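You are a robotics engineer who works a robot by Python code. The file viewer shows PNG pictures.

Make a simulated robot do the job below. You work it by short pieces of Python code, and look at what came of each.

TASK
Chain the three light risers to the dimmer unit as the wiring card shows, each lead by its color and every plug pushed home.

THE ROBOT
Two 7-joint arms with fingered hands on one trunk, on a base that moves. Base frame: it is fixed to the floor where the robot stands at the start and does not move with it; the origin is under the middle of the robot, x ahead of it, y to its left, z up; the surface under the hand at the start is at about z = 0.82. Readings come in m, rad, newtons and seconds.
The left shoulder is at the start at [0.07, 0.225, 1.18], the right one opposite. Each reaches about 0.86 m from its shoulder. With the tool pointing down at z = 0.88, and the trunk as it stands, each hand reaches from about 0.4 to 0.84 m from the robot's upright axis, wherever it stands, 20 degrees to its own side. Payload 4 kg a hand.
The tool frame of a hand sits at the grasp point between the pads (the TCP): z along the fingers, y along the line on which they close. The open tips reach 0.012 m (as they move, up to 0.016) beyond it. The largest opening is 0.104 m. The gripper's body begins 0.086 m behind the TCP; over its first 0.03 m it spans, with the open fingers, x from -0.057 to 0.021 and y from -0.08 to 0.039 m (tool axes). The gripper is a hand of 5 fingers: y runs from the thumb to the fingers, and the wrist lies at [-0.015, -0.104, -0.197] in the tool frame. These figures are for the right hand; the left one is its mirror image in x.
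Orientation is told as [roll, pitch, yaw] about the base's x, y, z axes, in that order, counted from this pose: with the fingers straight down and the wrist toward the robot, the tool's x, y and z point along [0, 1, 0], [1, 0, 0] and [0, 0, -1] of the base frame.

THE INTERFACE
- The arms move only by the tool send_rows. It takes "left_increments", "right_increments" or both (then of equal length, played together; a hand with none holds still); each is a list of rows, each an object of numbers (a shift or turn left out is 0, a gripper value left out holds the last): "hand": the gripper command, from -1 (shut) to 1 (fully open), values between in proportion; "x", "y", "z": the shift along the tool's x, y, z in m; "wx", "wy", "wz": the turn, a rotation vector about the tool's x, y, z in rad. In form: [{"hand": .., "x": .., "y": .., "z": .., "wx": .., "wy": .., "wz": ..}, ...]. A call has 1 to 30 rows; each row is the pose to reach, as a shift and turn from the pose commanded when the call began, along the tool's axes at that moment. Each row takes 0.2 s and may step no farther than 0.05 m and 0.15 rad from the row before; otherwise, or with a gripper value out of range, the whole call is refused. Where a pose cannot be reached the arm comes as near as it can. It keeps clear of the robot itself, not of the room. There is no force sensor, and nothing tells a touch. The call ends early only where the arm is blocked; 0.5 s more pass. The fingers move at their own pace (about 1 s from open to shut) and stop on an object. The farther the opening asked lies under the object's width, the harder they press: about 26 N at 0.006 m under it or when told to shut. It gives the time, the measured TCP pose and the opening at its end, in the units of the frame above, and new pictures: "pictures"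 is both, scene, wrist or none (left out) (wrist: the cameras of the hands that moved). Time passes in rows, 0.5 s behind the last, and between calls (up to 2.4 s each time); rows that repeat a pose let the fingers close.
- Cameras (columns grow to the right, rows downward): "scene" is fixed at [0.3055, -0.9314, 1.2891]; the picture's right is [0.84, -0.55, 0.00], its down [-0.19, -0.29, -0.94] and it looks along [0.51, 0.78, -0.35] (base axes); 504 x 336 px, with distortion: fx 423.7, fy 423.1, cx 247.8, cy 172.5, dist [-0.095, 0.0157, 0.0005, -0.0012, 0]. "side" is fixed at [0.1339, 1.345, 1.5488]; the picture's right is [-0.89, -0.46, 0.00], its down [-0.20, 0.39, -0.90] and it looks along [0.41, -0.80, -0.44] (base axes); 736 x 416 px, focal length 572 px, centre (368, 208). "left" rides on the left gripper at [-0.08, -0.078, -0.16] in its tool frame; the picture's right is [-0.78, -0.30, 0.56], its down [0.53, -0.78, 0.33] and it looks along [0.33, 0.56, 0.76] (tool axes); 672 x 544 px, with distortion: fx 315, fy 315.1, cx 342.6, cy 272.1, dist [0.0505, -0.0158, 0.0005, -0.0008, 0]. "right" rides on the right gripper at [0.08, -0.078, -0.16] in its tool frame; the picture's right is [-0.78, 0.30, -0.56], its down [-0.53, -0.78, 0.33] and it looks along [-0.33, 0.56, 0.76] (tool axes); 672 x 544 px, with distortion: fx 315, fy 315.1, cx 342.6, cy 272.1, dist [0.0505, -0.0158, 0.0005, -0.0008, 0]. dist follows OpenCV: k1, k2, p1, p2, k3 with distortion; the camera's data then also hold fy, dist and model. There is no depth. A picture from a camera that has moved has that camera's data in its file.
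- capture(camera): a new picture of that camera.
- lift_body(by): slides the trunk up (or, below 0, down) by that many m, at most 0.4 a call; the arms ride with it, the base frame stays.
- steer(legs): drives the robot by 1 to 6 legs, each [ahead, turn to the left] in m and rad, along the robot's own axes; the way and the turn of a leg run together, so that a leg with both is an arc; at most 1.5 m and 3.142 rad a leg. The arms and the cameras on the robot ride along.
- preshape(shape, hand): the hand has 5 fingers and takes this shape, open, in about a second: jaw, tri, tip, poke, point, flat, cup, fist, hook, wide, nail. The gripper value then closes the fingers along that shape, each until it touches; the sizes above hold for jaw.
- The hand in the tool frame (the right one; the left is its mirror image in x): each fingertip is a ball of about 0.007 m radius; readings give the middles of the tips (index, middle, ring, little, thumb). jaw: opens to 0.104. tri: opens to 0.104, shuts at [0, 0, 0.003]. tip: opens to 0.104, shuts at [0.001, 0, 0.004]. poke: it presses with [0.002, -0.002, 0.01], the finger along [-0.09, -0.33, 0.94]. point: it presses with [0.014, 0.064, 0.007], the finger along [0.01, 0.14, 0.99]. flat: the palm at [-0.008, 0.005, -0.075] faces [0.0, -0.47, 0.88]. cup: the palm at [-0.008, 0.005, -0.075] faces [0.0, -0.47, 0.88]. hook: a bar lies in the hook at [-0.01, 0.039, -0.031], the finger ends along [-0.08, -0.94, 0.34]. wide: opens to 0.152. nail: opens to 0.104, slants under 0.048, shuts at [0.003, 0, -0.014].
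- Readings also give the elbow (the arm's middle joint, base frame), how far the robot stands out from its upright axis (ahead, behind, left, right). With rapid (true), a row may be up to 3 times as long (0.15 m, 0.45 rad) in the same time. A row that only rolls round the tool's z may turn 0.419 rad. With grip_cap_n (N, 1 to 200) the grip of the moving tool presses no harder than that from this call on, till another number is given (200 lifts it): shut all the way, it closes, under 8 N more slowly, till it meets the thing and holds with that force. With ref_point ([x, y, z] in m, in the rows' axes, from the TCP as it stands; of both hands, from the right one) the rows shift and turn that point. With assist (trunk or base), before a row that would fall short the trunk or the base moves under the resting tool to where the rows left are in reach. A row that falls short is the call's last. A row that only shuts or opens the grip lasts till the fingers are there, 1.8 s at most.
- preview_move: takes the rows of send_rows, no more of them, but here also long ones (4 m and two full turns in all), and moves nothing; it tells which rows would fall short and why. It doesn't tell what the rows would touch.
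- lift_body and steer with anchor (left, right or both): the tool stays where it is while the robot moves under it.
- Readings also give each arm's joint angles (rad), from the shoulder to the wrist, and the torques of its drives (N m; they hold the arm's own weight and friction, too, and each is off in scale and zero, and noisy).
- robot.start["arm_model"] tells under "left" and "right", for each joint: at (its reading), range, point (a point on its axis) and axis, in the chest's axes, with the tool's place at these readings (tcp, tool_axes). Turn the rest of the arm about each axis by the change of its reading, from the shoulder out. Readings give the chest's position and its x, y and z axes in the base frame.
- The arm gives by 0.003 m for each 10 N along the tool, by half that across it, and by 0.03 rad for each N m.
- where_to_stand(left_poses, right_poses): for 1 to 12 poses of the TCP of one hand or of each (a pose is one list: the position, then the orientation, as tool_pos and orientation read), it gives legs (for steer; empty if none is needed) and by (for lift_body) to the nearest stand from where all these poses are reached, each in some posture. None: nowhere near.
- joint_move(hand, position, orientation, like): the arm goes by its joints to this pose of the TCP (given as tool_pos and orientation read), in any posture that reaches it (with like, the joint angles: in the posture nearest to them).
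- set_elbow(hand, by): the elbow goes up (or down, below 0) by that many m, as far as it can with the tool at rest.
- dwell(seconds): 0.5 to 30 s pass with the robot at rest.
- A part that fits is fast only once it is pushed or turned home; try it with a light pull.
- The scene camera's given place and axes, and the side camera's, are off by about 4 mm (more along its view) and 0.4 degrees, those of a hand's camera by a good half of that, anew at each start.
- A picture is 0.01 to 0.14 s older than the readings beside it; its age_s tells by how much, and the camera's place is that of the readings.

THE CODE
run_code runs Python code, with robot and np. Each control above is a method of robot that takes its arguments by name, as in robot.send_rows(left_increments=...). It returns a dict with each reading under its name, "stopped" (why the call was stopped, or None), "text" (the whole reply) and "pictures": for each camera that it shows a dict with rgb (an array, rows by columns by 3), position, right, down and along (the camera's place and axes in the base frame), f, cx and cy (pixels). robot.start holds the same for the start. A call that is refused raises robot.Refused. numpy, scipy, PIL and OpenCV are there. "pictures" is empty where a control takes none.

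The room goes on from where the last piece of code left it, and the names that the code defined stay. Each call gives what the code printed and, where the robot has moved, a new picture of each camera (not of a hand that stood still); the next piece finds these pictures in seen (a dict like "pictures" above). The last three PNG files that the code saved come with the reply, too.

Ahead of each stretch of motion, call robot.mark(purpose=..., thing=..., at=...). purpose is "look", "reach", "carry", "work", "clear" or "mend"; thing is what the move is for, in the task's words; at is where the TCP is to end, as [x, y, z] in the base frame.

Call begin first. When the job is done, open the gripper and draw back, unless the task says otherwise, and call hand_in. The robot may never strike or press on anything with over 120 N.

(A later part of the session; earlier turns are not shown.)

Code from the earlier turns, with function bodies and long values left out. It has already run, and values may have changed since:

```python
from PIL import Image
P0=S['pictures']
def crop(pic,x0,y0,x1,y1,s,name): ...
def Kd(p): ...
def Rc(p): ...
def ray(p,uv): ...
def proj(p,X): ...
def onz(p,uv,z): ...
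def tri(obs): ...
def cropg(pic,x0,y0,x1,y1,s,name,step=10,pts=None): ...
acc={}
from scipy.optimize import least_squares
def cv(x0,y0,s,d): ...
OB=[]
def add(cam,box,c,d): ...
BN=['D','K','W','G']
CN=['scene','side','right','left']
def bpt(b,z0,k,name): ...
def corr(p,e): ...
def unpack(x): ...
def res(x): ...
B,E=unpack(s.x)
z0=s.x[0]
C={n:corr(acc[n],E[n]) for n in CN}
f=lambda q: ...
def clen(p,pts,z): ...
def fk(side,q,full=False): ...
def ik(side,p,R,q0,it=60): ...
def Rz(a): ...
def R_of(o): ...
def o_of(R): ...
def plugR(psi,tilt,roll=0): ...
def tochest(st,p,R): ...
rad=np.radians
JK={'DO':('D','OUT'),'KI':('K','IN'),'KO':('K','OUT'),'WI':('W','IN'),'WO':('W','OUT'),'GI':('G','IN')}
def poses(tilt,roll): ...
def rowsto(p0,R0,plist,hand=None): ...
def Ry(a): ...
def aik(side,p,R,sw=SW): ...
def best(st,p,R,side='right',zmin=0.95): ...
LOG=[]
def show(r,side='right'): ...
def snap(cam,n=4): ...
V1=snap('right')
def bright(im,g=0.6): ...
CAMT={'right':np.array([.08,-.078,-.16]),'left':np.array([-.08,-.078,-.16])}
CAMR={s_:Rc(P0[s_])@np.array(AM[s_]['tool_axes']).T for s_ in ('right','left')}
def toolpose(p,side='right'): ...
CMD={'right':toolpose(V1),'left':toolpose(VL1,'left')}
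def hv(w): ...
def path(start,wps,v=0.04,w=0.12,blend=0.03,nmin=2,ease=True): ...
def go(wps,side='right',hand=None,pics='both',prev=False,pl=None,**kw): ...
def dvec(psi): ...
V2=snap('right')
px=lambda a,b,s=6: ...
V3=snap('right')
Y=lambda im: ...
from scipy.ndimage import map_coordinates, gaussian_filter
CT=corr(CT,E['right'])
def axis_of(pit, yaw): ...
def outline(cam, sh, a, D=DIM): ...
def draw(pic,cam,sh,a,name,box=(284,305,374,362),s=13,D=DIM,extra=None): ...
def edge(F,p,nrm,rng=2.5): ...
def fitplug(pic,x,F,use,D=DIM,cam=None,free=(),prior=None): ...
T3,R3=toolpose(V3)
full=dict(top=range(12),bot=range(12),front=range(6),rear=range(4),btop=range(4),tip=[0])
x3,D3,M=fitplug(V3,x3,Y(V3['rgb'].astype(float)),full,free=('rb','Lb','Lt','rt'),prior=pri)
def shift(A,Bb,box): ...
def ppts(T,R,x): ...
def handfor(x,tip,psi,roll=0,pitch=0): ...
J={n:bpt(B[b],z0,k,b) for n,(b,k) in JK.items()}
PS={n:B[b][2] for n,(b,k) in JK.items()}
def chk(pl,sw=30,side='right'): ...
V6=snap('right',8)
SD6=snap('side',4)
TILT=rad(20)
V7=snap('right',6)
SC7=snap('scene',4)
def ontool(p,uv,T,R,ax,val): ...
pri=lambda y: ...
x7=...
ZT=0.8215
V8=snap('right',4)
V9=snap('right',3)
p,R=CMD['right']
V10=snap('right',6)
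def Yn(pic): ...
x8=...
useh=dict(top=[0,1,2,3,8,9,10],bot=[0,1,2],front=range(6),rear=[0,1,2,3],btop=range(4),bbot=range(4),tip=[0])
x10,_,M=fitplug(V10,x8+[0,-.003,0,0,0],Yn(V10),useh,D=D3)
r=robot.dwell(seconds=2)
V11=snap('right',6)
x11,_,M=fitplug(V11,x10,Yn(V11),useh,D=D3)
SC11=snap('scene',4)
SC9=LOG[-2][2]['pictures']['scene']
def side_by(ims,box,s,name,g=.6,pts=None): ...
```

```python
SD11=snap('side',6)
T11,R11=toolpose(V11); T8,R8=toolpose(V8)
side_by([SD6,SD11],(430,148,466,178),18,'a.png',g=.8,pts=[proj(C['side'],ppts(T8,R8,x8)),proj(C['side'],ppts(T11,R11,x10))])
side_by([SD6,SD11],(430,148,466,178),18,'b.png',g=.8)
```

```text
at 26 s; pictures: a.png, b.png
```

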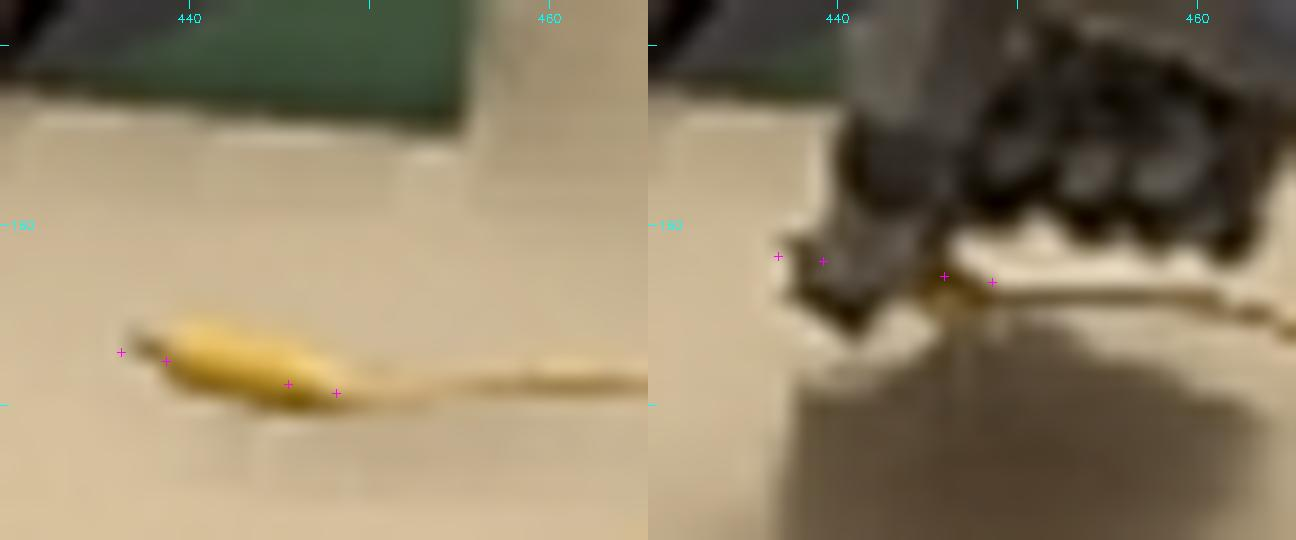

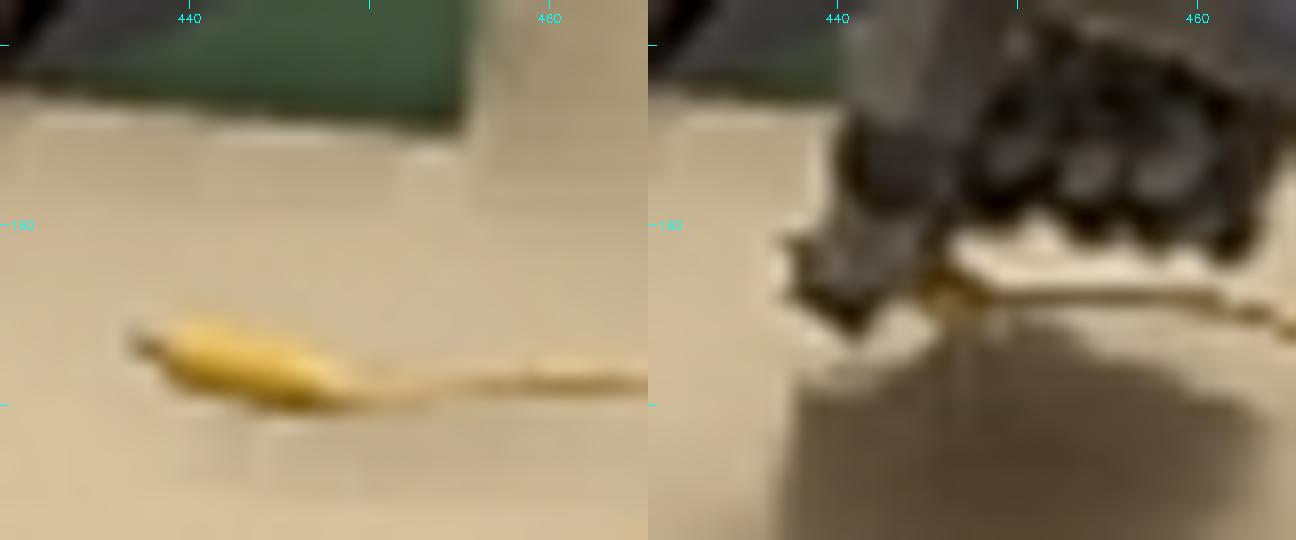

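```python
def boxpts(n): 
    ks=['FLT','FRT','BLT','BRT','FLB','FRB','BLB','BRB']; return np.array([bpt(B[n],z0,k,n) for k in ks])
cropg(bright(V6['rgb'],.8),0,55,310,395,3.5,'a.png',20,pts=proj(corr(V6,E['right']),boxpts('G')))
cropg(bright(V7['rgb'],.8),0,0,400,460,2.6,'b.png',20,pts=proj(corr(V7,E['right']),np.vstack([boxpts('G'),boxpts('K')[[4,5]],J['KI'],J['KO']])))
cropg(bright(V1['rgb'],.8),70,250,450,544,3.2,'c.png',20,pts=proj(corr(V1,E['right']),np.vstack([boxpts('D'),boxpts('K'),boxpts('G')[[2]]])))
```

```text
at 26 s; pictures: a.png, b.png, c.png
```

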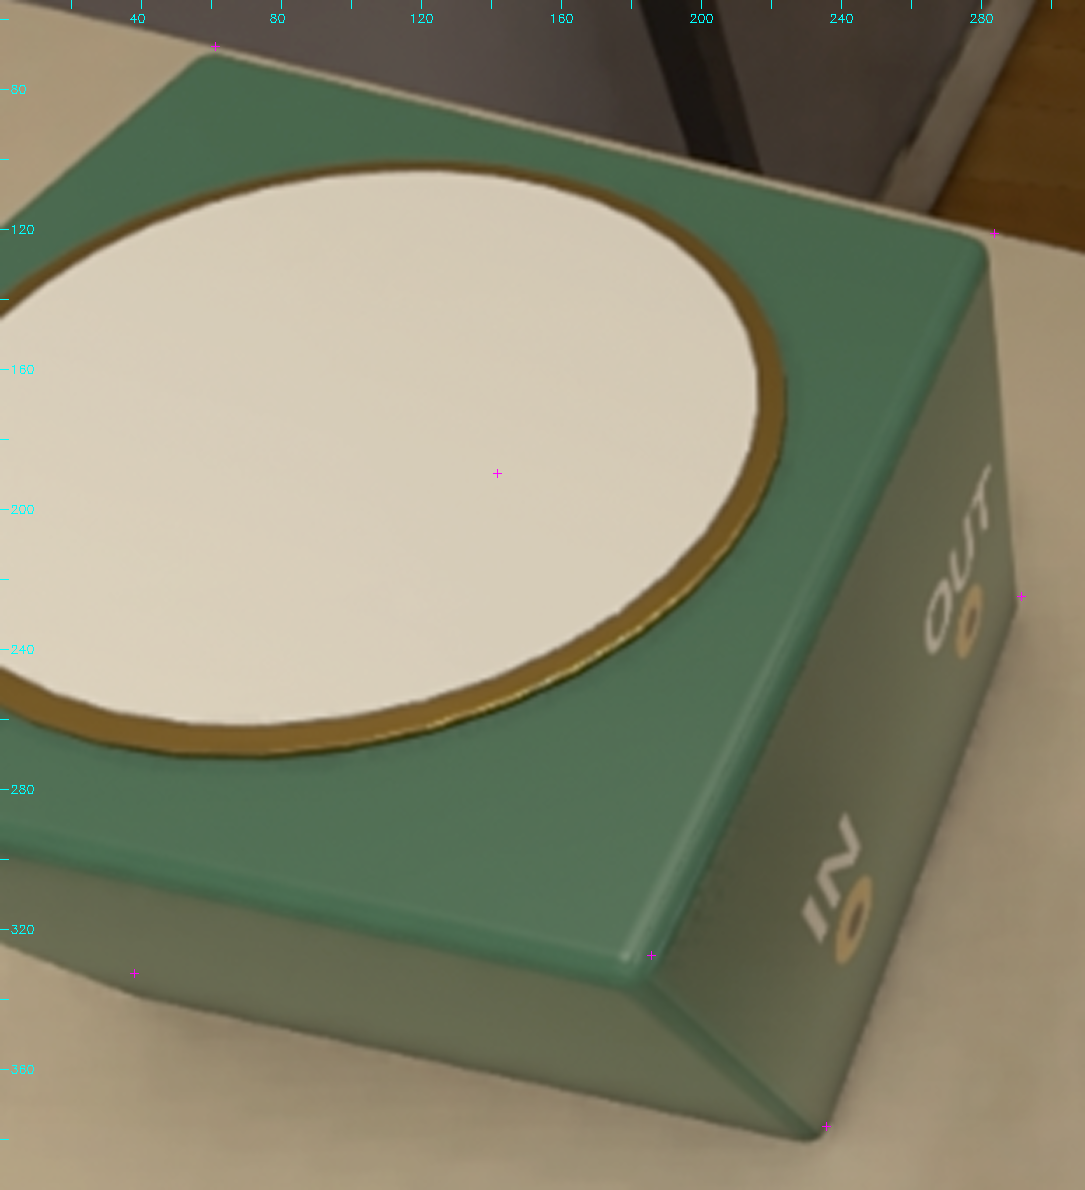

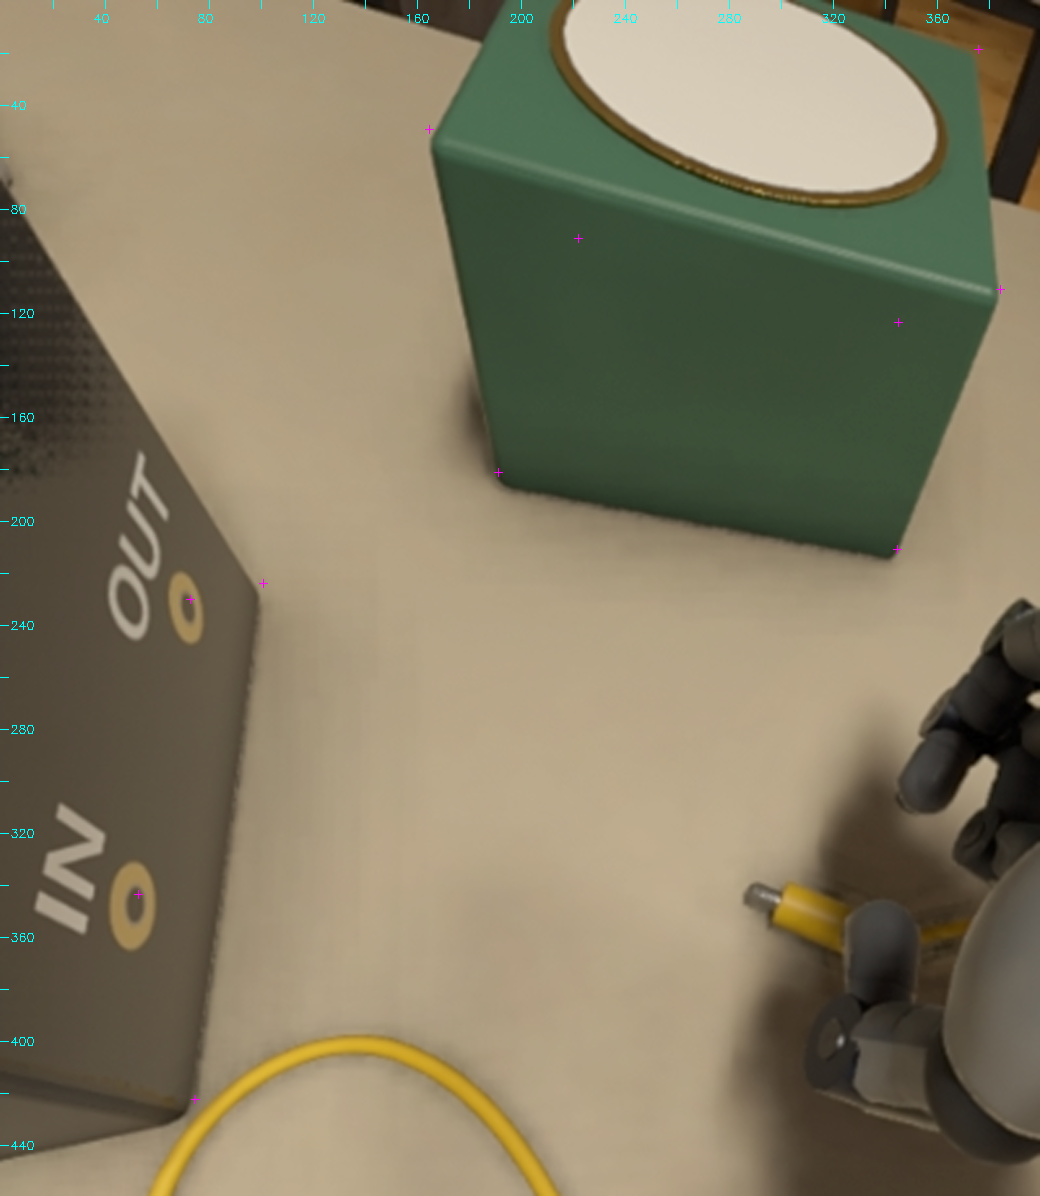

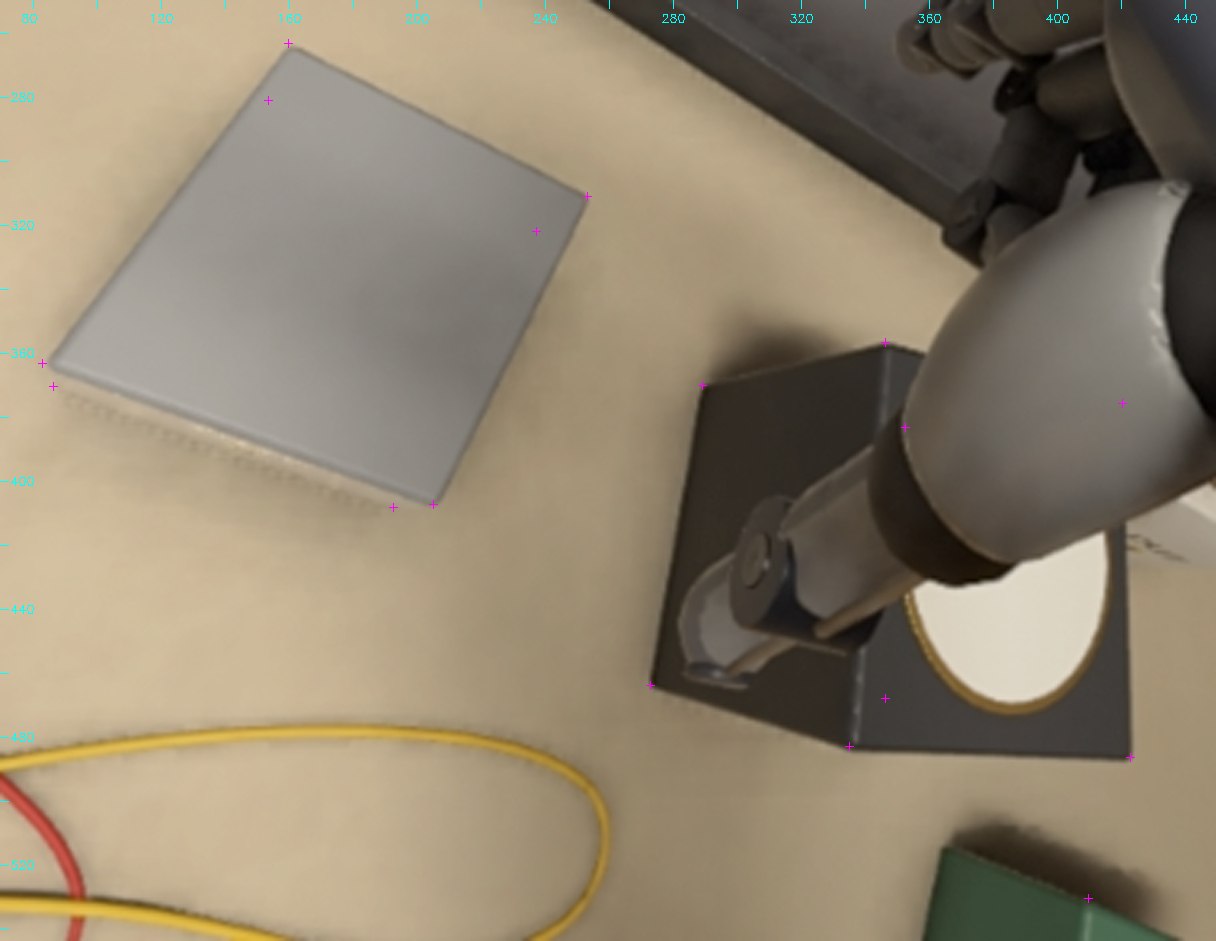

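```python
VW={'scene':('scene',acc['scene']),'side':('side',acc['side']),'right':('right',acc['right']),'left':('left',acc['left']),
    'V1':('right',V1),'V2':('right',V2),'V3':('right',V3),'V6':('right',V6),'V7':('right',V7),'V8':('right',V8),'V11':('right',V11)}
add('V6','G',(0,55,3.5),dict(BRT=(210,53),FRT=(987,243),FLT=(640,978),FLB=(816,1140),FRB=(1018,606),BLB=(135,994)))
add('V7','G',(0,0,2.6),dict(BLT=(432,143),FLT=(997,296),FRT=(975,55),BLB=(500,483),FLB=(893,558)))
add('V7','K',(0,0,2.6),dict(FRB=(261,597),FLB=(187,1115)))
add('V1','D',(70,250,3.2),dict(BLT=(292,44),BRT=(590,197),FRT=(438,506),FLT=(47,365)))
add('V1','K',(70,250,3.2),dict(BLB=(701,386),BLT=(887,343),FLB=(651,686),FLT=(854,750),FRT=(1131,759)))
add('V1','G',(70,250,3.2),dict(BLB=(944,847),BLT=(1092,901)))
add('V2','D',(540,110,5),dict(BLT=(445,104),FLT=(495,560),FLB=(142,820),BLB=(170,400)))
def ring(pic,uv,psi,X=None,R=0.009,name=None):
    # fits the gold ring's outline (a circle on a face of known heading); returns the centre's pixel
    im=pic['rgb'].astype(float); F=gaussian_filter(im[...,0]-im[...,2]*0.8,0.5)
    o,v=ray(pic,uv); dist=np.linalg.norm(X-o); l=dvec(psi+np.pi/2); uv=np.array(uv,float)
    t=np.linspace(0,2*np.pi,32,endpoint=False)[:,None]; circ=np.cos(t)*l+np.sin(t)*np.array([0,0,1.])
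    for it in range(4):
        o,v=ray(pic,uv); c=o+v*dist; U=proj(pic,c+R*circ); Tn=np.roll(U,-1,0)-np.roll(U,1,0); N=np.c_[Tn[:,1],-Tn[:,0]]; N/=np.linalg.norm(N,axis=1)[:,None]
        N*=np.sign(((U-uv)*N).sum(1))[:,None]
        dd=np.array([(edge(F,U[i],N[i],2.5 if it<2 else 1.5)[0]-U[i])@N[i] for i in range(32)])
        A=np.c_[N,np.ones(32)]; s=least_squares(lambda y:A@y-dd,np.zeros(3),loss='soft_l1',f_scale=.2).x; uv=uv+s[:2]
    return uv,s[2],np.std(A@s-dd)
for vn,b,k,uv in [('V6','G','IN',(243.3,317.5)),('V6','G','OUT',(276.3,232)),('V7','K','IN',(51,348)),('V7','K','OUT',(71,233.5)),('V8','K','OUT',(14,157)),('V11','K','OUT',(41,191)),('V11','K','IN',(12,325))]:
    q=ring(VW[vn][1],uv,B[b][2],bpt(B[b],z0,k,b)); print(vn,b,k,q); OB.append((vn,b,k,q[0]))
for i,(vn,b,k,uv) in enumerate(OB):
    if vn in CN and k in('IN','OUT'):
        q=ring(VW[vn][1],uv,B[b][2],bpt(B[b],z0,k,b)); print(vn,b,k,(q[0]-uv).round(2),round(q[2],2))
        if np.abs(q[0]-uv).max()<.5: OB[i]=(vn,b,k,q[0])
PO=[('V2','a',np.array([252+319/6-.5,290+371/6-.5])),('V3','a',proj(CT,x3[:3]+axis_of(*x3[3:])*D3['Lt'])),('left','a',np.array([400+291/4-.5,1165/4-.5])),('side','a',np.array([415+275/24-.5,222+568/24-.5])),
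    ('V7','b',proj(CT,x7[:3]+axis_of(*x7[3:])*D3['Lt'])),('V8','b',proj(CT,x8[:3]+axis_of(*x8[3:])*D3['Lt'])),('scene','b',np.array([240+335/14-.5,240+318/14-.5])),('side','b',np.array([430+128/18-.5,148+340/18-.5]))]
def runBA():
    vs=[v for v in VW if VW[v][0] in('right','left')]; pn=sorted({p[1] for p in PO})
    def un(x):
        zt,w,dp,jl,jz=x[:5]; Bq={n:np.r_[x[5+4*i:8+4*i],w,dp,x[8+4*i],jl,jz] for i,n in enumerate(BN)}
        Eq={n:x[21+6*i:27+6*i] for i,n in enumerate(CN)}; N={v:x[45+6*i:51+6*i] for i,v in enumerate(vs)}
        k=45+6*len(vs); Pp={n:np.r_[x[k+2*i:k+2+2*i],zt+.006] for i,n in enumerate(pn)}
        return zt,Bq,Eq,N,Pp
    def pt(b,zt,k,n):
        if k in('IN','OUT'): return bpt(b,zt,k,n)
        e=.001; bb=b.copy(); bb[:2]+=e*dvec(b[2])[:2]; bb[3]-=2*e; bb[4]-=2*e; bb[5]-=2*e; return bpt(bb,zt+e,k,n)
    def rs(x):
        zt,Bq,Eq,N,Pp=un(x); Cq={v:corr(VW[v][1],Eq[VW[v][0]]+(N[v] if v in N else 0)) for v in VW}; r=[]
        for v in VW:
            ob=[o for o in OB if o[0]==v]; po=[o for o in PO if o[0]==v]
            X=[pt(Bq[b],zt,k,b) for _,b,k,uv in ob]+[Pp[n] for _,n,uv in po]
            if not X: continue
            U=np.atleast_2d(proj(Cq[v],np.array(X))); dist=np.linalg.norm(np.array(X)-Cq[v]['position'],axis=1)
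            for i,o in enumerate(ob): r+=list((U[i]-o[3])/(0.25 if o[2] in('IN','OUT') else np.hypot(.45,.0007*Cq[v]['f']/dist[i])))
            for i,o in enumerate(po): r+=list((U[len(ob)+i]-o[2])/.5)
        for n in CN: r+=list(Eq[n]/((1 if n in('scene','side') else .55)*np.array([.003,.003,.005,.005,.005,.005])))
        for v in vs: r+=list(N[v]/np.array([.0007]*3+[.002]*3))
        return np.array(r)
    x=np.r_[.82,.14,.14,.035,.038,np.concatenate([[*B[n][:3],B[n][5]+.002] for n in BN]),np.zeros(24+6*len(vs)),np.concatenate([onz(VW[[p for p in PO if p[1]==n][0][0]][1],[p for p in PO if p[1]==n][0][2],.826)[:2] for n in pn])]
    s=least_squares(rs,x,x_scale=.001,loss='soft_l1',f_scale=2); sd=np.sqrt(np.diag(np.linalg.inv(s.jac.T@s.jac)))
    zt,Bq,Eq,N,Pp=un(s.x); print('rms',np.sqrt(np.mean(s.fun**2)),'common',s.x[:5],sd[:5])
    for n in BN: print(n,Bq[n][[0,1,5]],np.degrees(Bq[n][2]))
    for i,n in enumerate(CN): print(n,Eq[n]*1000,sd[21+6*i:27+6*i].round(4)*1000)
    for v in vs: print(v,(N[v]*1000).round(1))
    return zt,Bq,Eq,N
zt,B2,E2,N2=runBA()
```

```text
V6 G IN (array([243.632 , 317.1495]), np.float64(-0.38901314252924213), np.float64(0.3263591247974707))
V6 G OUT (array([276.5561, 232.0968]), np.float64(-0.20022820484764467), np.float64(0.36943288834541044))
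V7 K IN (array([ 50.9443, 347.731 ]), np.float64(-0.8414959299710837), np.float64(0.11875772524321637))
V7 K OUT (array([ 71.3186, 233.4439]), np.float64(-0.7258270017621381), np.float64(0.20515766710779262))
V8 K OUT (array([ 14.8124, 157.2345]), np.float64(-0.953184026020594), np.float64(0.17566795515216843))
V11 K OUT (array([ 42.2845, 193.8542]), np.float64(-0.8294521625933325), np.float64(0.1729671967466703))
V11 K IN (array([ 14.7981, 326.4643]), np.float64(-0.9765230791176489), np.float64(0.0912931142164028))
scene D OUT [0.19 0.24] 0.18
scene K IN [0.09 0.1 ] 0.09
scene K OUT [-0.01  0.16] 0.06
scene W IN [0.01 0.15] 0.18
scene W OUT [0.05 0.23] 0.27
scene G IN [-0.03  0.28] 0.17
scene G OUT [0.1  0.27] 0.18
right D OUT [0.18 0.25] 0.21
right K IN [0.02 0.16] 0.2
right K OUT [0.1  0.21] 0.27
right W OUT [0.39 0.16] 0.28
left D OUT [0.14 0.24] 0.27
rms 0.601691821175337 common [0.8208 0.1394 0.1396 0.0352 0.0385] [0.0015 0.0003 0.0003 0.0001 0.0003]
D [ 0.8158 -0.035   0.0783] 13.732205069705794
K [ 0.8652 -0.3124  0.1785] 25.778599165500875
W [ 1.035  -0.434   0.1387] 11.44238009878153
G [ 0.7366 -0.5347  0.1083] 11.314723766624626
scene [ 1.0962 -2.887  -1.2238 -1.873   1.7542 -0.993 ] [1.6 1.9 1.9 1.5 1.8 1.4]
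side [ 0.13    0.2135 -2.1275  6.5029 -2.0322 -5.4946] [2.4 2.4 3.7 1.3 1.4 2.1]
right [-0.5019 -1.6692  1.8942 -0.626   0.2986 -2.8435] [0.7 0.8 1.2 1.5 1.4 1.5]
left [ 0.031  -1.1376  1.9878 -0.0111  0.3969  0.3617] [1.3 1.3 1.7 2.2 2.2 2.1]
right [-0.   0.2 -0.   0.1  0.2 -0.3]
left [ 0.  -0.2  0.1 -0.   0.2  0.2]
V1 [-0.5 -0.1  0.1 -0.4  0.3 -0.8]
V2 [ 0.4 -0.   0.   1.8 -0.6 -0.2]
V3 [-0.3 -0.  -0.  -0.   0.5 -0.1]
V6 [-0.2 -0.3  0.2 -0.4 -0.1 -0.5]
V7 [ 0.2 -0.3 -0.4 -1.9  0.7 -0.4]
V8 [ 0.4  0.   0.2  0.  -0.7  0.4]
V11 [-0.1  0.3  0.1  0.5 -0.   0.4]
at 26 s; pictures: none, as the robot has not moved
```

```python
def setcal():
    global CT,J,PS,C,ZT,B,z0,E
    B=B2; z0=ZT=zt; E=E2
    CT=dict(P0['right']); CT.pop('rgb'); CT['position']=CAMT['right']; CT['right'],CT['down'],CT['along']=CAMR['right']; CT=corr(CT,E['right'])
    J={n:bpt(B[b],z0,k,b) for n,(b,k) in JK.items()}; PS={n:B[b][2] for n,(b,k) in JK.items()}
    C={n:corr(acc[n],E[n]) for n in CN}
setcal()
def lying(T,R): return lambda y:[((T+R@y[:3])[2]-ZT-.006)/.0001,(R@axis_of(*y[3:5]))[2]/.005]
x3,Da,M=fitplug(V3,x3,Y(V3['rgb'].astype(float)),full,D=D3,free=('rb','Lb','Lt','rt'),prior=lying(T3,R3))
x8,Db,M=fitplug(V8,x8,Y(V8['rgb'].astype(float)),dict(top=range(10),bot=range(12),front=range(6),rear=[0,1],btop=range(4),tip=[0]),D=D3,free=('rb','Lb','Lt','rt'),prior=lying(T8,R8))
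D3={k:(Da[k]+Db[k])/2 for k in Da}; print(D3)
# corner picks
def cornerfit(pk,x,dims,prior=None,free=False):
    def model(y,dm):
        sh=y[:3];a=axis_of(*y[3:5]); n=np.cross(a,sh-CT['position']); n/=np.linalg.norm(n)
        if (proj(CT,sh+n*.001)-proj(CT,sh))[1]>0: n=-n
        rb,Lb,Lt=dm; return dict(FT=sh+n*rb,FB=sh-n*rb,RT=sh-a*Lb+n*rb,RB=sh-a*Lb-n*rb,tip=sh+a*Lt)
    def rs(y):
        m=model(y,y[5:] if free else dims); return np.r_[np.concatenate([(proj(CT,m[k])-pk[k])/.35 for k in pk]),prior(y) if prior else []]
    s=least_squares(rs,np.r_[x,dims] if free else x,x_scale=.001); y=s.x
    sd=np.sqrt(np.diag(np.linalg.pinv(s.jac.T@s.jac)))
    print('sh',y[:3]*1000,'pit,yaw',np.degrees(y[3:5]),'dims',y[5:]*1000,'tip',(y[:3]+axis_of(*y[3:5])*D3['Lt'])*1000,'rms',np.sqrt(np.mean(s.fun**2)).round(2),'sd',sd[:3]*1000); return y
T9,R9=toolpose(V9)
y9=cornerfit({k:np.array(v) for k,v in cv(298,300,14,dict(FT=(403,123),FB=(298,420),RT=(985,338),RB=(895,640),tip=(130,195))).items()},x8,[.006,.026,.009],prior=lying(T9,R9),free=True)
DC=y9[5:]
x11=cornerfit({k:np.array(v) for k,v in cv(298,305,14,dict(FT=(385,128),FB=(263,418),RT=(945,362),RB=(845,655),tip=(103,197))).items()},x8,DC,prior=lambda y:[(y[3]-rad(18.5))/rad(1.5)])
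x11b,_,M=fitplug(V11,x11,Y(V11['rgb'].astype(float)),dict(top=[0,1,2,3,4],bot=[0,1,2],front=range(6),rear=[0,1],btop=range(4),tip=[0]),D=D3,prior=lambda y:[(y[3]-rad(18.5))/rad(1.5)])
draw(V11,CT,x11b[:3],axis_of(*x11b[3:]),'a.png',box=(295,302,385,359),D=D3,extra=M)
d=dvec(PS['GI'])
pre=handfor(x11,J['GI']-0.022*d,PS['GI'],rad(0)); print(pre[0],o_of(pre[1]))
p,R=CMD['right']
pl=go([(p+[-.018,-.03,.022],plugR(rad(-3),TILT)),(np.array([.677,-.45,.856]),pre[1]),pre],prev=True,v=.03,blend=.03); chk(pl,45)
```

```text
sh(mm) [13.2911  1.9047 13.4956] pit,yaw [30.0387 -0.5133] sd [0.058  0.062  0.0976] [0.285  0.2116] rms 0.59 {'rb': np.float64(5.79), 'Lb': np.float64(25.57), 'Lt': np.float64(9.64), 'rt': np.float64(-0.25)}
   tip(mm) [21.6323  1.8184 18.319 ]
sh(mm) [17.6184  0.8894 -8.5201] pit,yaw [19.8163  0.3873] sd [0.057  0.0639 0.0936] [0.2853 0.2317] rms 0.79 {'rb': np.float64(5.77), 'Lb': np.float64(25.67), 'Lt': np.float64(9.2), 'rt': np.float64(-0.47)}
   tip(mm) [26.2742  0.9516 -5.4011]
{'rb': np.float64(0.005781449310697721), 'Lb': np.float64(0.0256204638787115), 'Lt': np.float64(0.009418261123428529), 'rt': np.float64(-0.00035985659918116744), 'rr': 0.004, 'Lr': 0.01, 'rr2': 0.0025}
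sh [16.6688 -1.1831 -9.2837] pit,yaw [19.8684 -2.7712] dims [ 6.23   25.4729  9.3163] tip [25.5161 -1.6385 -6.0866] rms 0.53 sd [0.1363 0.117  0.1034]
sh [15.1608 -2.8623 -5.7145] pit,yaw [18.3319 -1.3065] dims [] tip [24.0987 -3.077  -2.7531] rms 0.78 sd [0.5271 0.5628 1.1573]
sh(mm) [15.0714 -2.1183 -5.0016] pit,yaw [20.642  -1.2598] sd [0.3965 0.3719 0.7381] [1.3172 0.6063] rms 0.86 {}
   tip(mm) [23.8829 -2.3254 -1.6822]
[ 0.687  -0.5114  0.8491] [ 0.32    0.     -1.3961]
9 rows
every row is in reach
right fingertips at the last pose, as now bent (base frame): [[0.686, -0.52, 0.864], [0.66, -0.511, 0.898], [0.643, -0.513, 0.9], [0.63, -0.514, 0.902], [0.682, -0.498, 0.865]]
[ 0.713 -0.332  0.841] W [ 0.64 -0.22  1.02] (-15, 130) El [ 0.36 -0.36  1.03] [-0.33  0.54 -0.07  2.04 -0.23 -1.72  2.22]
[ 0.689 -0.399  0.857] W [ 0.6  -0.3   1.04] (-10, 115) El [ 0.3  -0.33  1.03] [-0.53  0.39  0.33  2.1  -0.19 -1.42  1.79]
[ 0.682 -0.483  0.852] W [ 0.59 -0.39  1.03] (-60, 110) El [ 0.29 -0.32  1.03] [-0.53  0.32  0.64  1.96  0.02 -1.17  1.38]
[ 0.687 -0.511  0.849] W [ 0.59 -0.42  1.03] (-60, 110) El [ 0.3  -0.33  1.02] [-0.5   0.35  0.69  1.88  0.07 -1.13  1.32]
at 26 s; pictures: scene, side, a.png
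```

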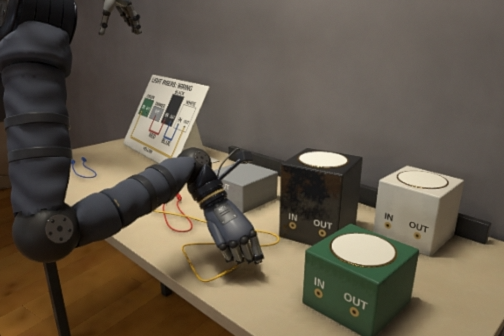

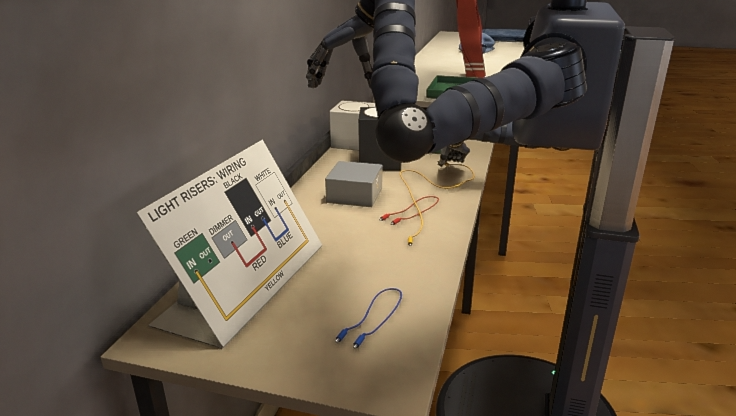

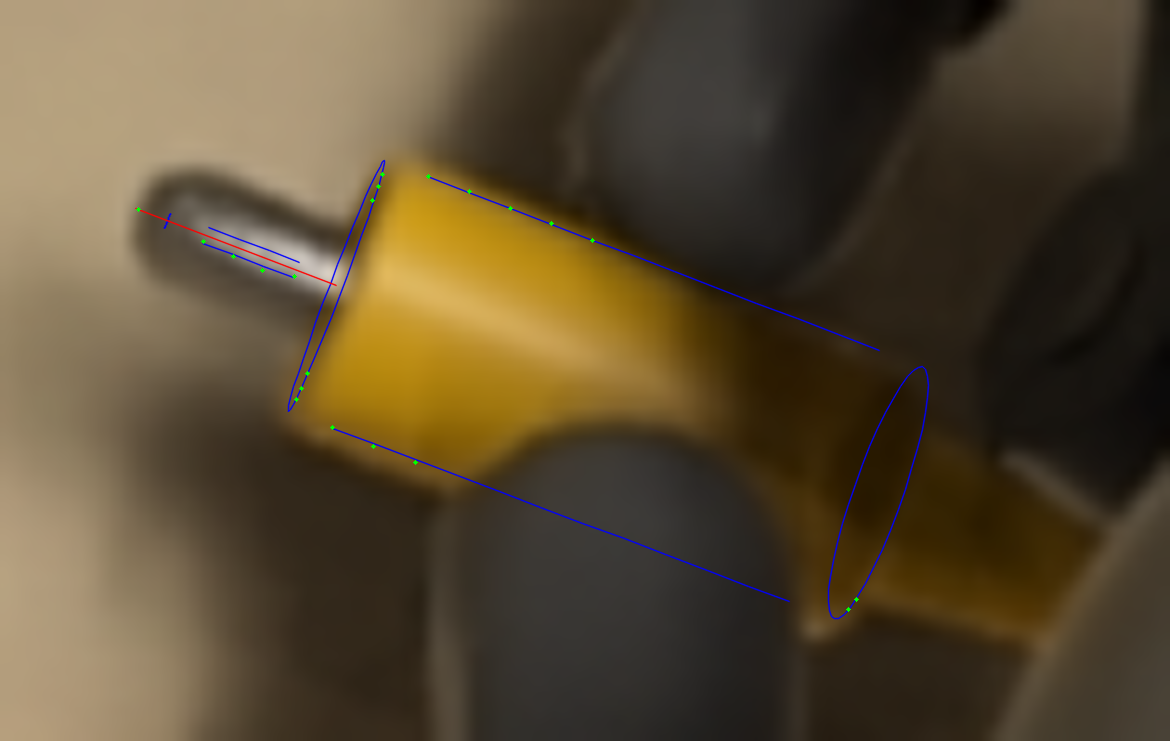

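```python
D3['rt']=.00245
xh=x11.copy(); v_=CT['position']-xh[:3]; xh[:3]+=v_/np.linalg.norm(v_)*.0004
pre=handfor(xh,J['GI']-0.02*d,PS['GI'],rad(0))
p,R=CMD['right']
robot.mark(purpose='carry',thing='yellow lead plug to green IN',at=[float(a) for a in pre[0]])
r=go([(p+[-.018,-.03,.022],plugR(rad(-3),TILT)),(np.array([.677,-.45,.856]),pre[1]),pre],v=.03,blend=.03)
V12=snap('right',8)
T,R=toolpose(V12); V12c=corr(V12,E['right'])
tipT=xh[:3]+axis_of(*xh[3:])*D3['Lt']
print('tip-J (along,left,up) mm',Rz(PS['GI']).T@(T+R@tipT-J['GI'])*1000)
cropg(bright(V12['rgb'],.7),245,275,385,365,8,'a.png',pts=np.vstack([proj(V12c,J['GI']),proj(CT,tipT)]))
```

```text
t 28.5 stopped None | pos [0.6892, -0.5107, 0.8497] ori [0.32, 0.001, -1.398] w 0.0068
  q [-0.759, 0.7, 0.483, 1.878, 0.152, -1.084, 1.812] tau [-0.91, 6.31, 3.71, 3.52, -0.54, 0.12, 0.02] elbow [0.2939, -0.4235, 1.1099]
  tips [[0.0032, 0.0087, -0.0143], [-0.0087, -0.004, -0.0535], [-0.025, -0.006, -0.0616], [-0.0374, -0.0072, -0.0666], [0.0035, -0.0131, -0.0153]] chest [0.2895, 0.0288, 1.2999]
  cam-TCP [ 0.6884 -0.51    0.8489] minus cmd (mm) [-0.5126  1.2318  0.1337] rot(mrad) [ 2.5866  2.4845 -1.8947]
tip-J (along,left,up) mm [-20.2356   1.2346   0.0992]
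at 28 s; pictures: scene, right, side, a.png
```

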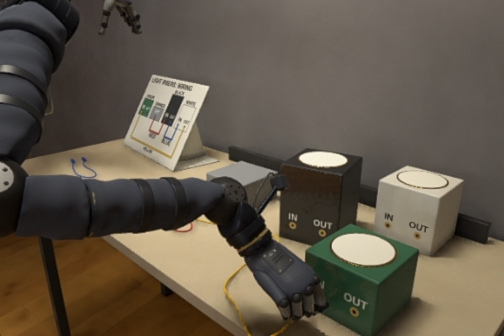

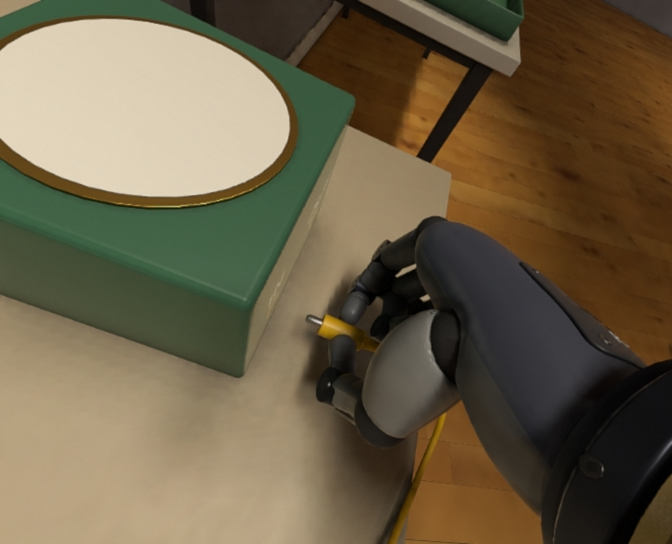

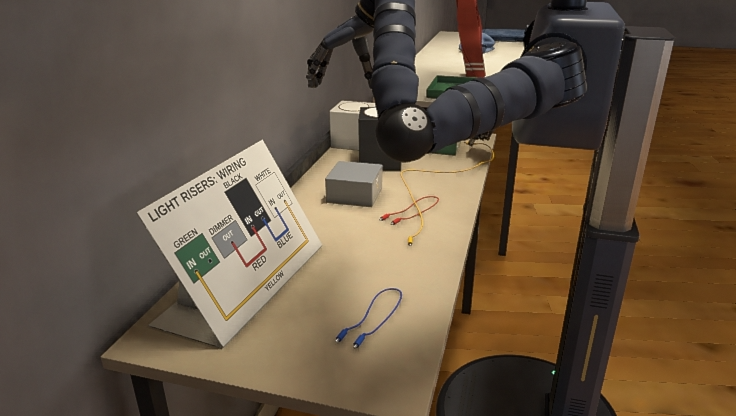

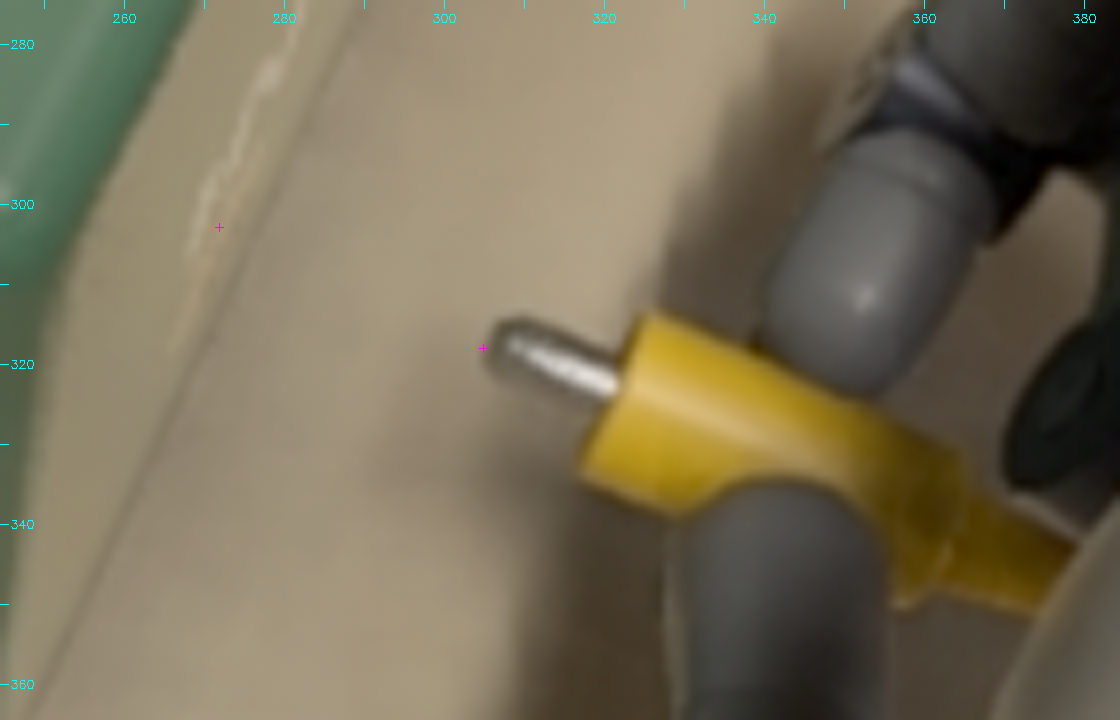

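```python
def enh(pic,box,s,name,pts=None,ch=None):
    x0,y0,x1,y1=box; im=pic['rgb'].astype(float); sub=im[y0:y1,x0:x1]; lo=np.percentile(sub,1,axis=(0,1)); hi=np.percentile(sub,99.7,axis=(0,1))
    a=np.clip((im-lo)/(hi-lo),0,1)*255; cropg(a.astype(np.uint8),x0,y0,x1,y1,s,name,pts=pts)
t=np.linspace(0,2*np.pi,4,endpoint=False)[:,None]; l=dvec(PS['GI']+np.pi/2)
rp=J['GI']+.0085*(np.cos(t)*l+np.sin(t)*np.array([0,0,1]))
enh(V12,(257,278,290,328),20,'a.png',pts=proj(V12c,rp))
cropg(bright(V12['rgb'],.45),298,305,382,360,14,'b.png')
cropg(bright(V12['rgb'],.8),150,70,400,400,3.5,'c.png',20,pts=proj(V12c,boxpts('G')))
```

```text
at 28 s; pictures: a.png, b.png, c.png
```

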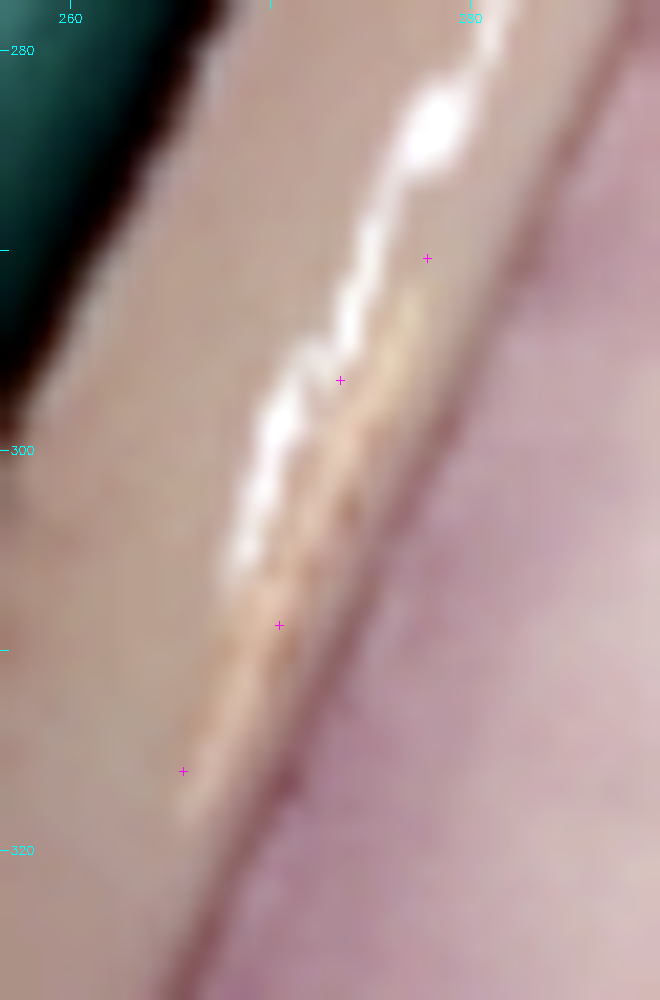

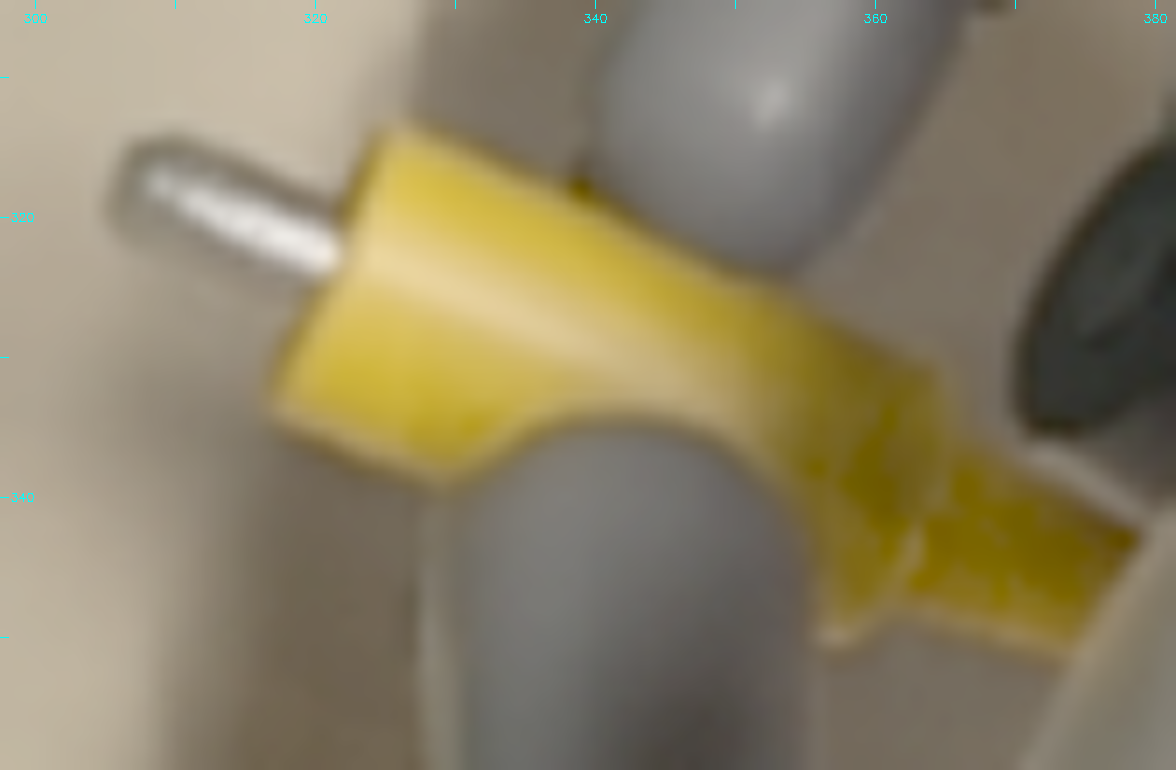

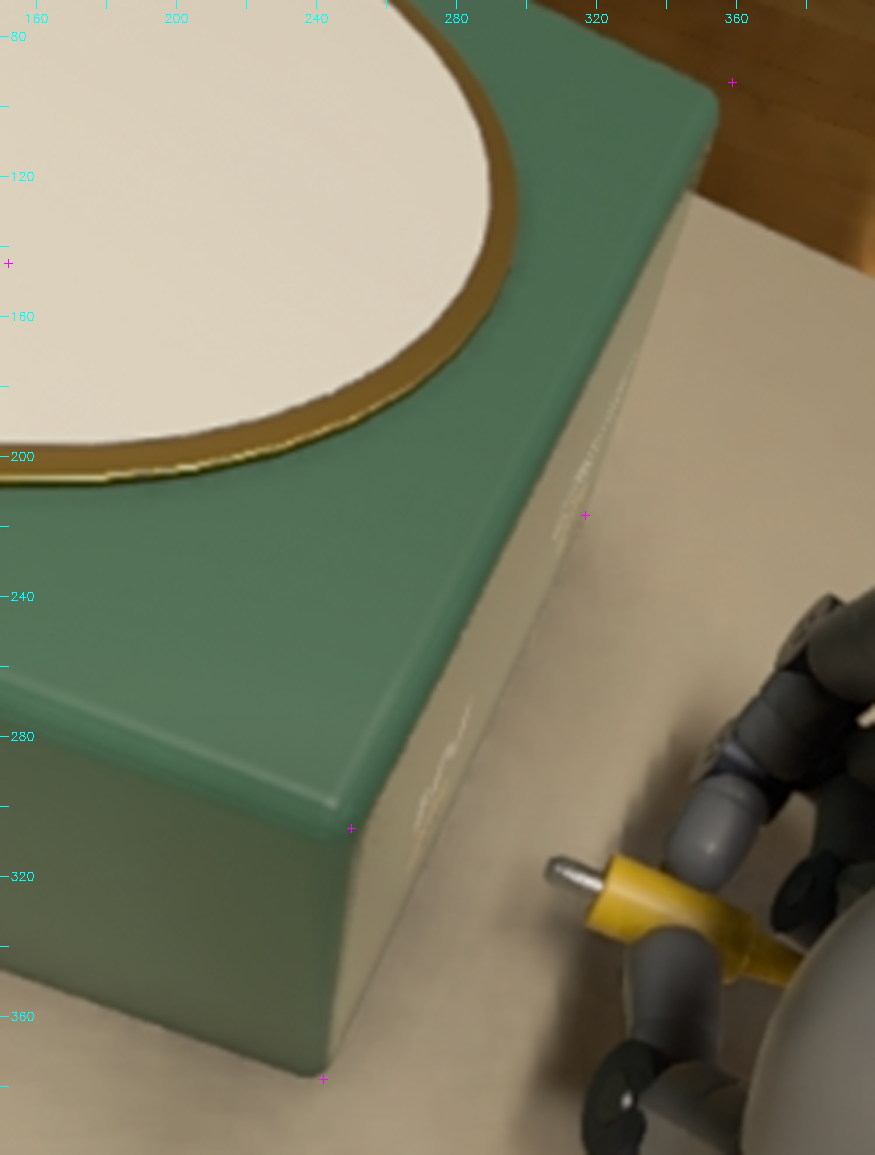

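```python
xh=cornerfit({k:np.array(v) for k,v in cv(298,305,14,dict(FT=(388,124),FB=(265,414),RT=(945,366),RB=(842,657),tip=(107,187))).items()},xh,DC,prior=lambda y:[(y[3]-rad(17.5))/rad(1.5),(np.linalg.norm(y[:3]-CT['position'])-np.linalg.norm(xh[:3]-CT['position']))/.0005])
def aim(pic,uv,x,n):
    T,R=toolpose(pic); Jo=onz(corr(pic,E['right']),uv,J[n][2]); tip=T+R@(x[:3]+axis_of(*x[3:5])*D3['Lt'])
    e=Rz(PS[n]).T@(tip-Jo); a=Rz(PS[n]).T@R@axis_of(*x[3:5]); print('jack seen - model',(Rz(PS[n]).T@(Jo-J[n])*1000).round(1),'tip-jack (along,left,up)',(e*1000).round(1),'axis yaw,up',np.degrees([a[1],a[2]]).round(1)); return e
e=aim(V12,(271.6,305.25),xh,'GI')
p,R=CMD['right']; Rj=Rz(PS['GI'])
p1=p+Rj@np.array([-e[0]-.004,-e[1],-e[2]]); p2=p1+.008*d
robot.mark(purpose='work',thing='yellow lead plug into green IN',at=[float(a) for a in p2+.006*d])
pl=[((p+p1)/2,R),(p1,R),(p1+.003*d,R),(p1+.0055*d,R),(p2,R)]
r=go(None,pl=pl)
V13=snap('right',6); SC13=snap('scene',3)
cropg(bright(V13['rgb'],.7),265,275,405,365,8,'a.png',pts=proj(CT,xh[:3]+axis_of(*xh[3:])*D3['Lt']))
print('green shift px',shift(acc['scene'],SC13,(345,225,425,330)))
```

```text
sh [15.311  -2.8188 -6.1333] pit,yaw [17.2588 -0.9235] dims [] tip [24.304  -2.9706 -3.3394] rms 0.64 sd [0.1995 0.2101 0.3978]
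jack seen - model [-0.4  1.4  0. ] tip-jack (along,left,up) [-19.9  -0.4   0.4] axis yaw,up [-0.5  1. ]
t 29.9 stopped None | pos [0.7099, -0.505, 0.848] ori [0.319, 0.002, -1.401] w 0.0068
  q [-0.681, 0.735, 0.429, 1.845, 0.15, -1.117, 1.822] tau [0.91, 8.24, 3.54, 3.74, -0.56, 0.49, 0.07] elbow [0.3176, -0.4243, 1.1028]
  tips [[0.0032, 0.0087, -0.0143], [-0.0087, -0.004, -0.0535], [-0.025, -0.006, -0.0616], [-0.0374, -0.0072, -0.0666], [0.0022, -0.013, -0.0146]] chest [0.2891, 0.0286, 1.2995]
  cam-TCP [ 0.7103 -0.505   0.8486] minus cmd (mm) [-1.9704  1.1015  0.1678] rot(mrad) [ 2.7549  1.903  -4.7238]
green shift px [-0.0273 -0.0043]
at 30 s; pictures: scene, right, side, a.png
```

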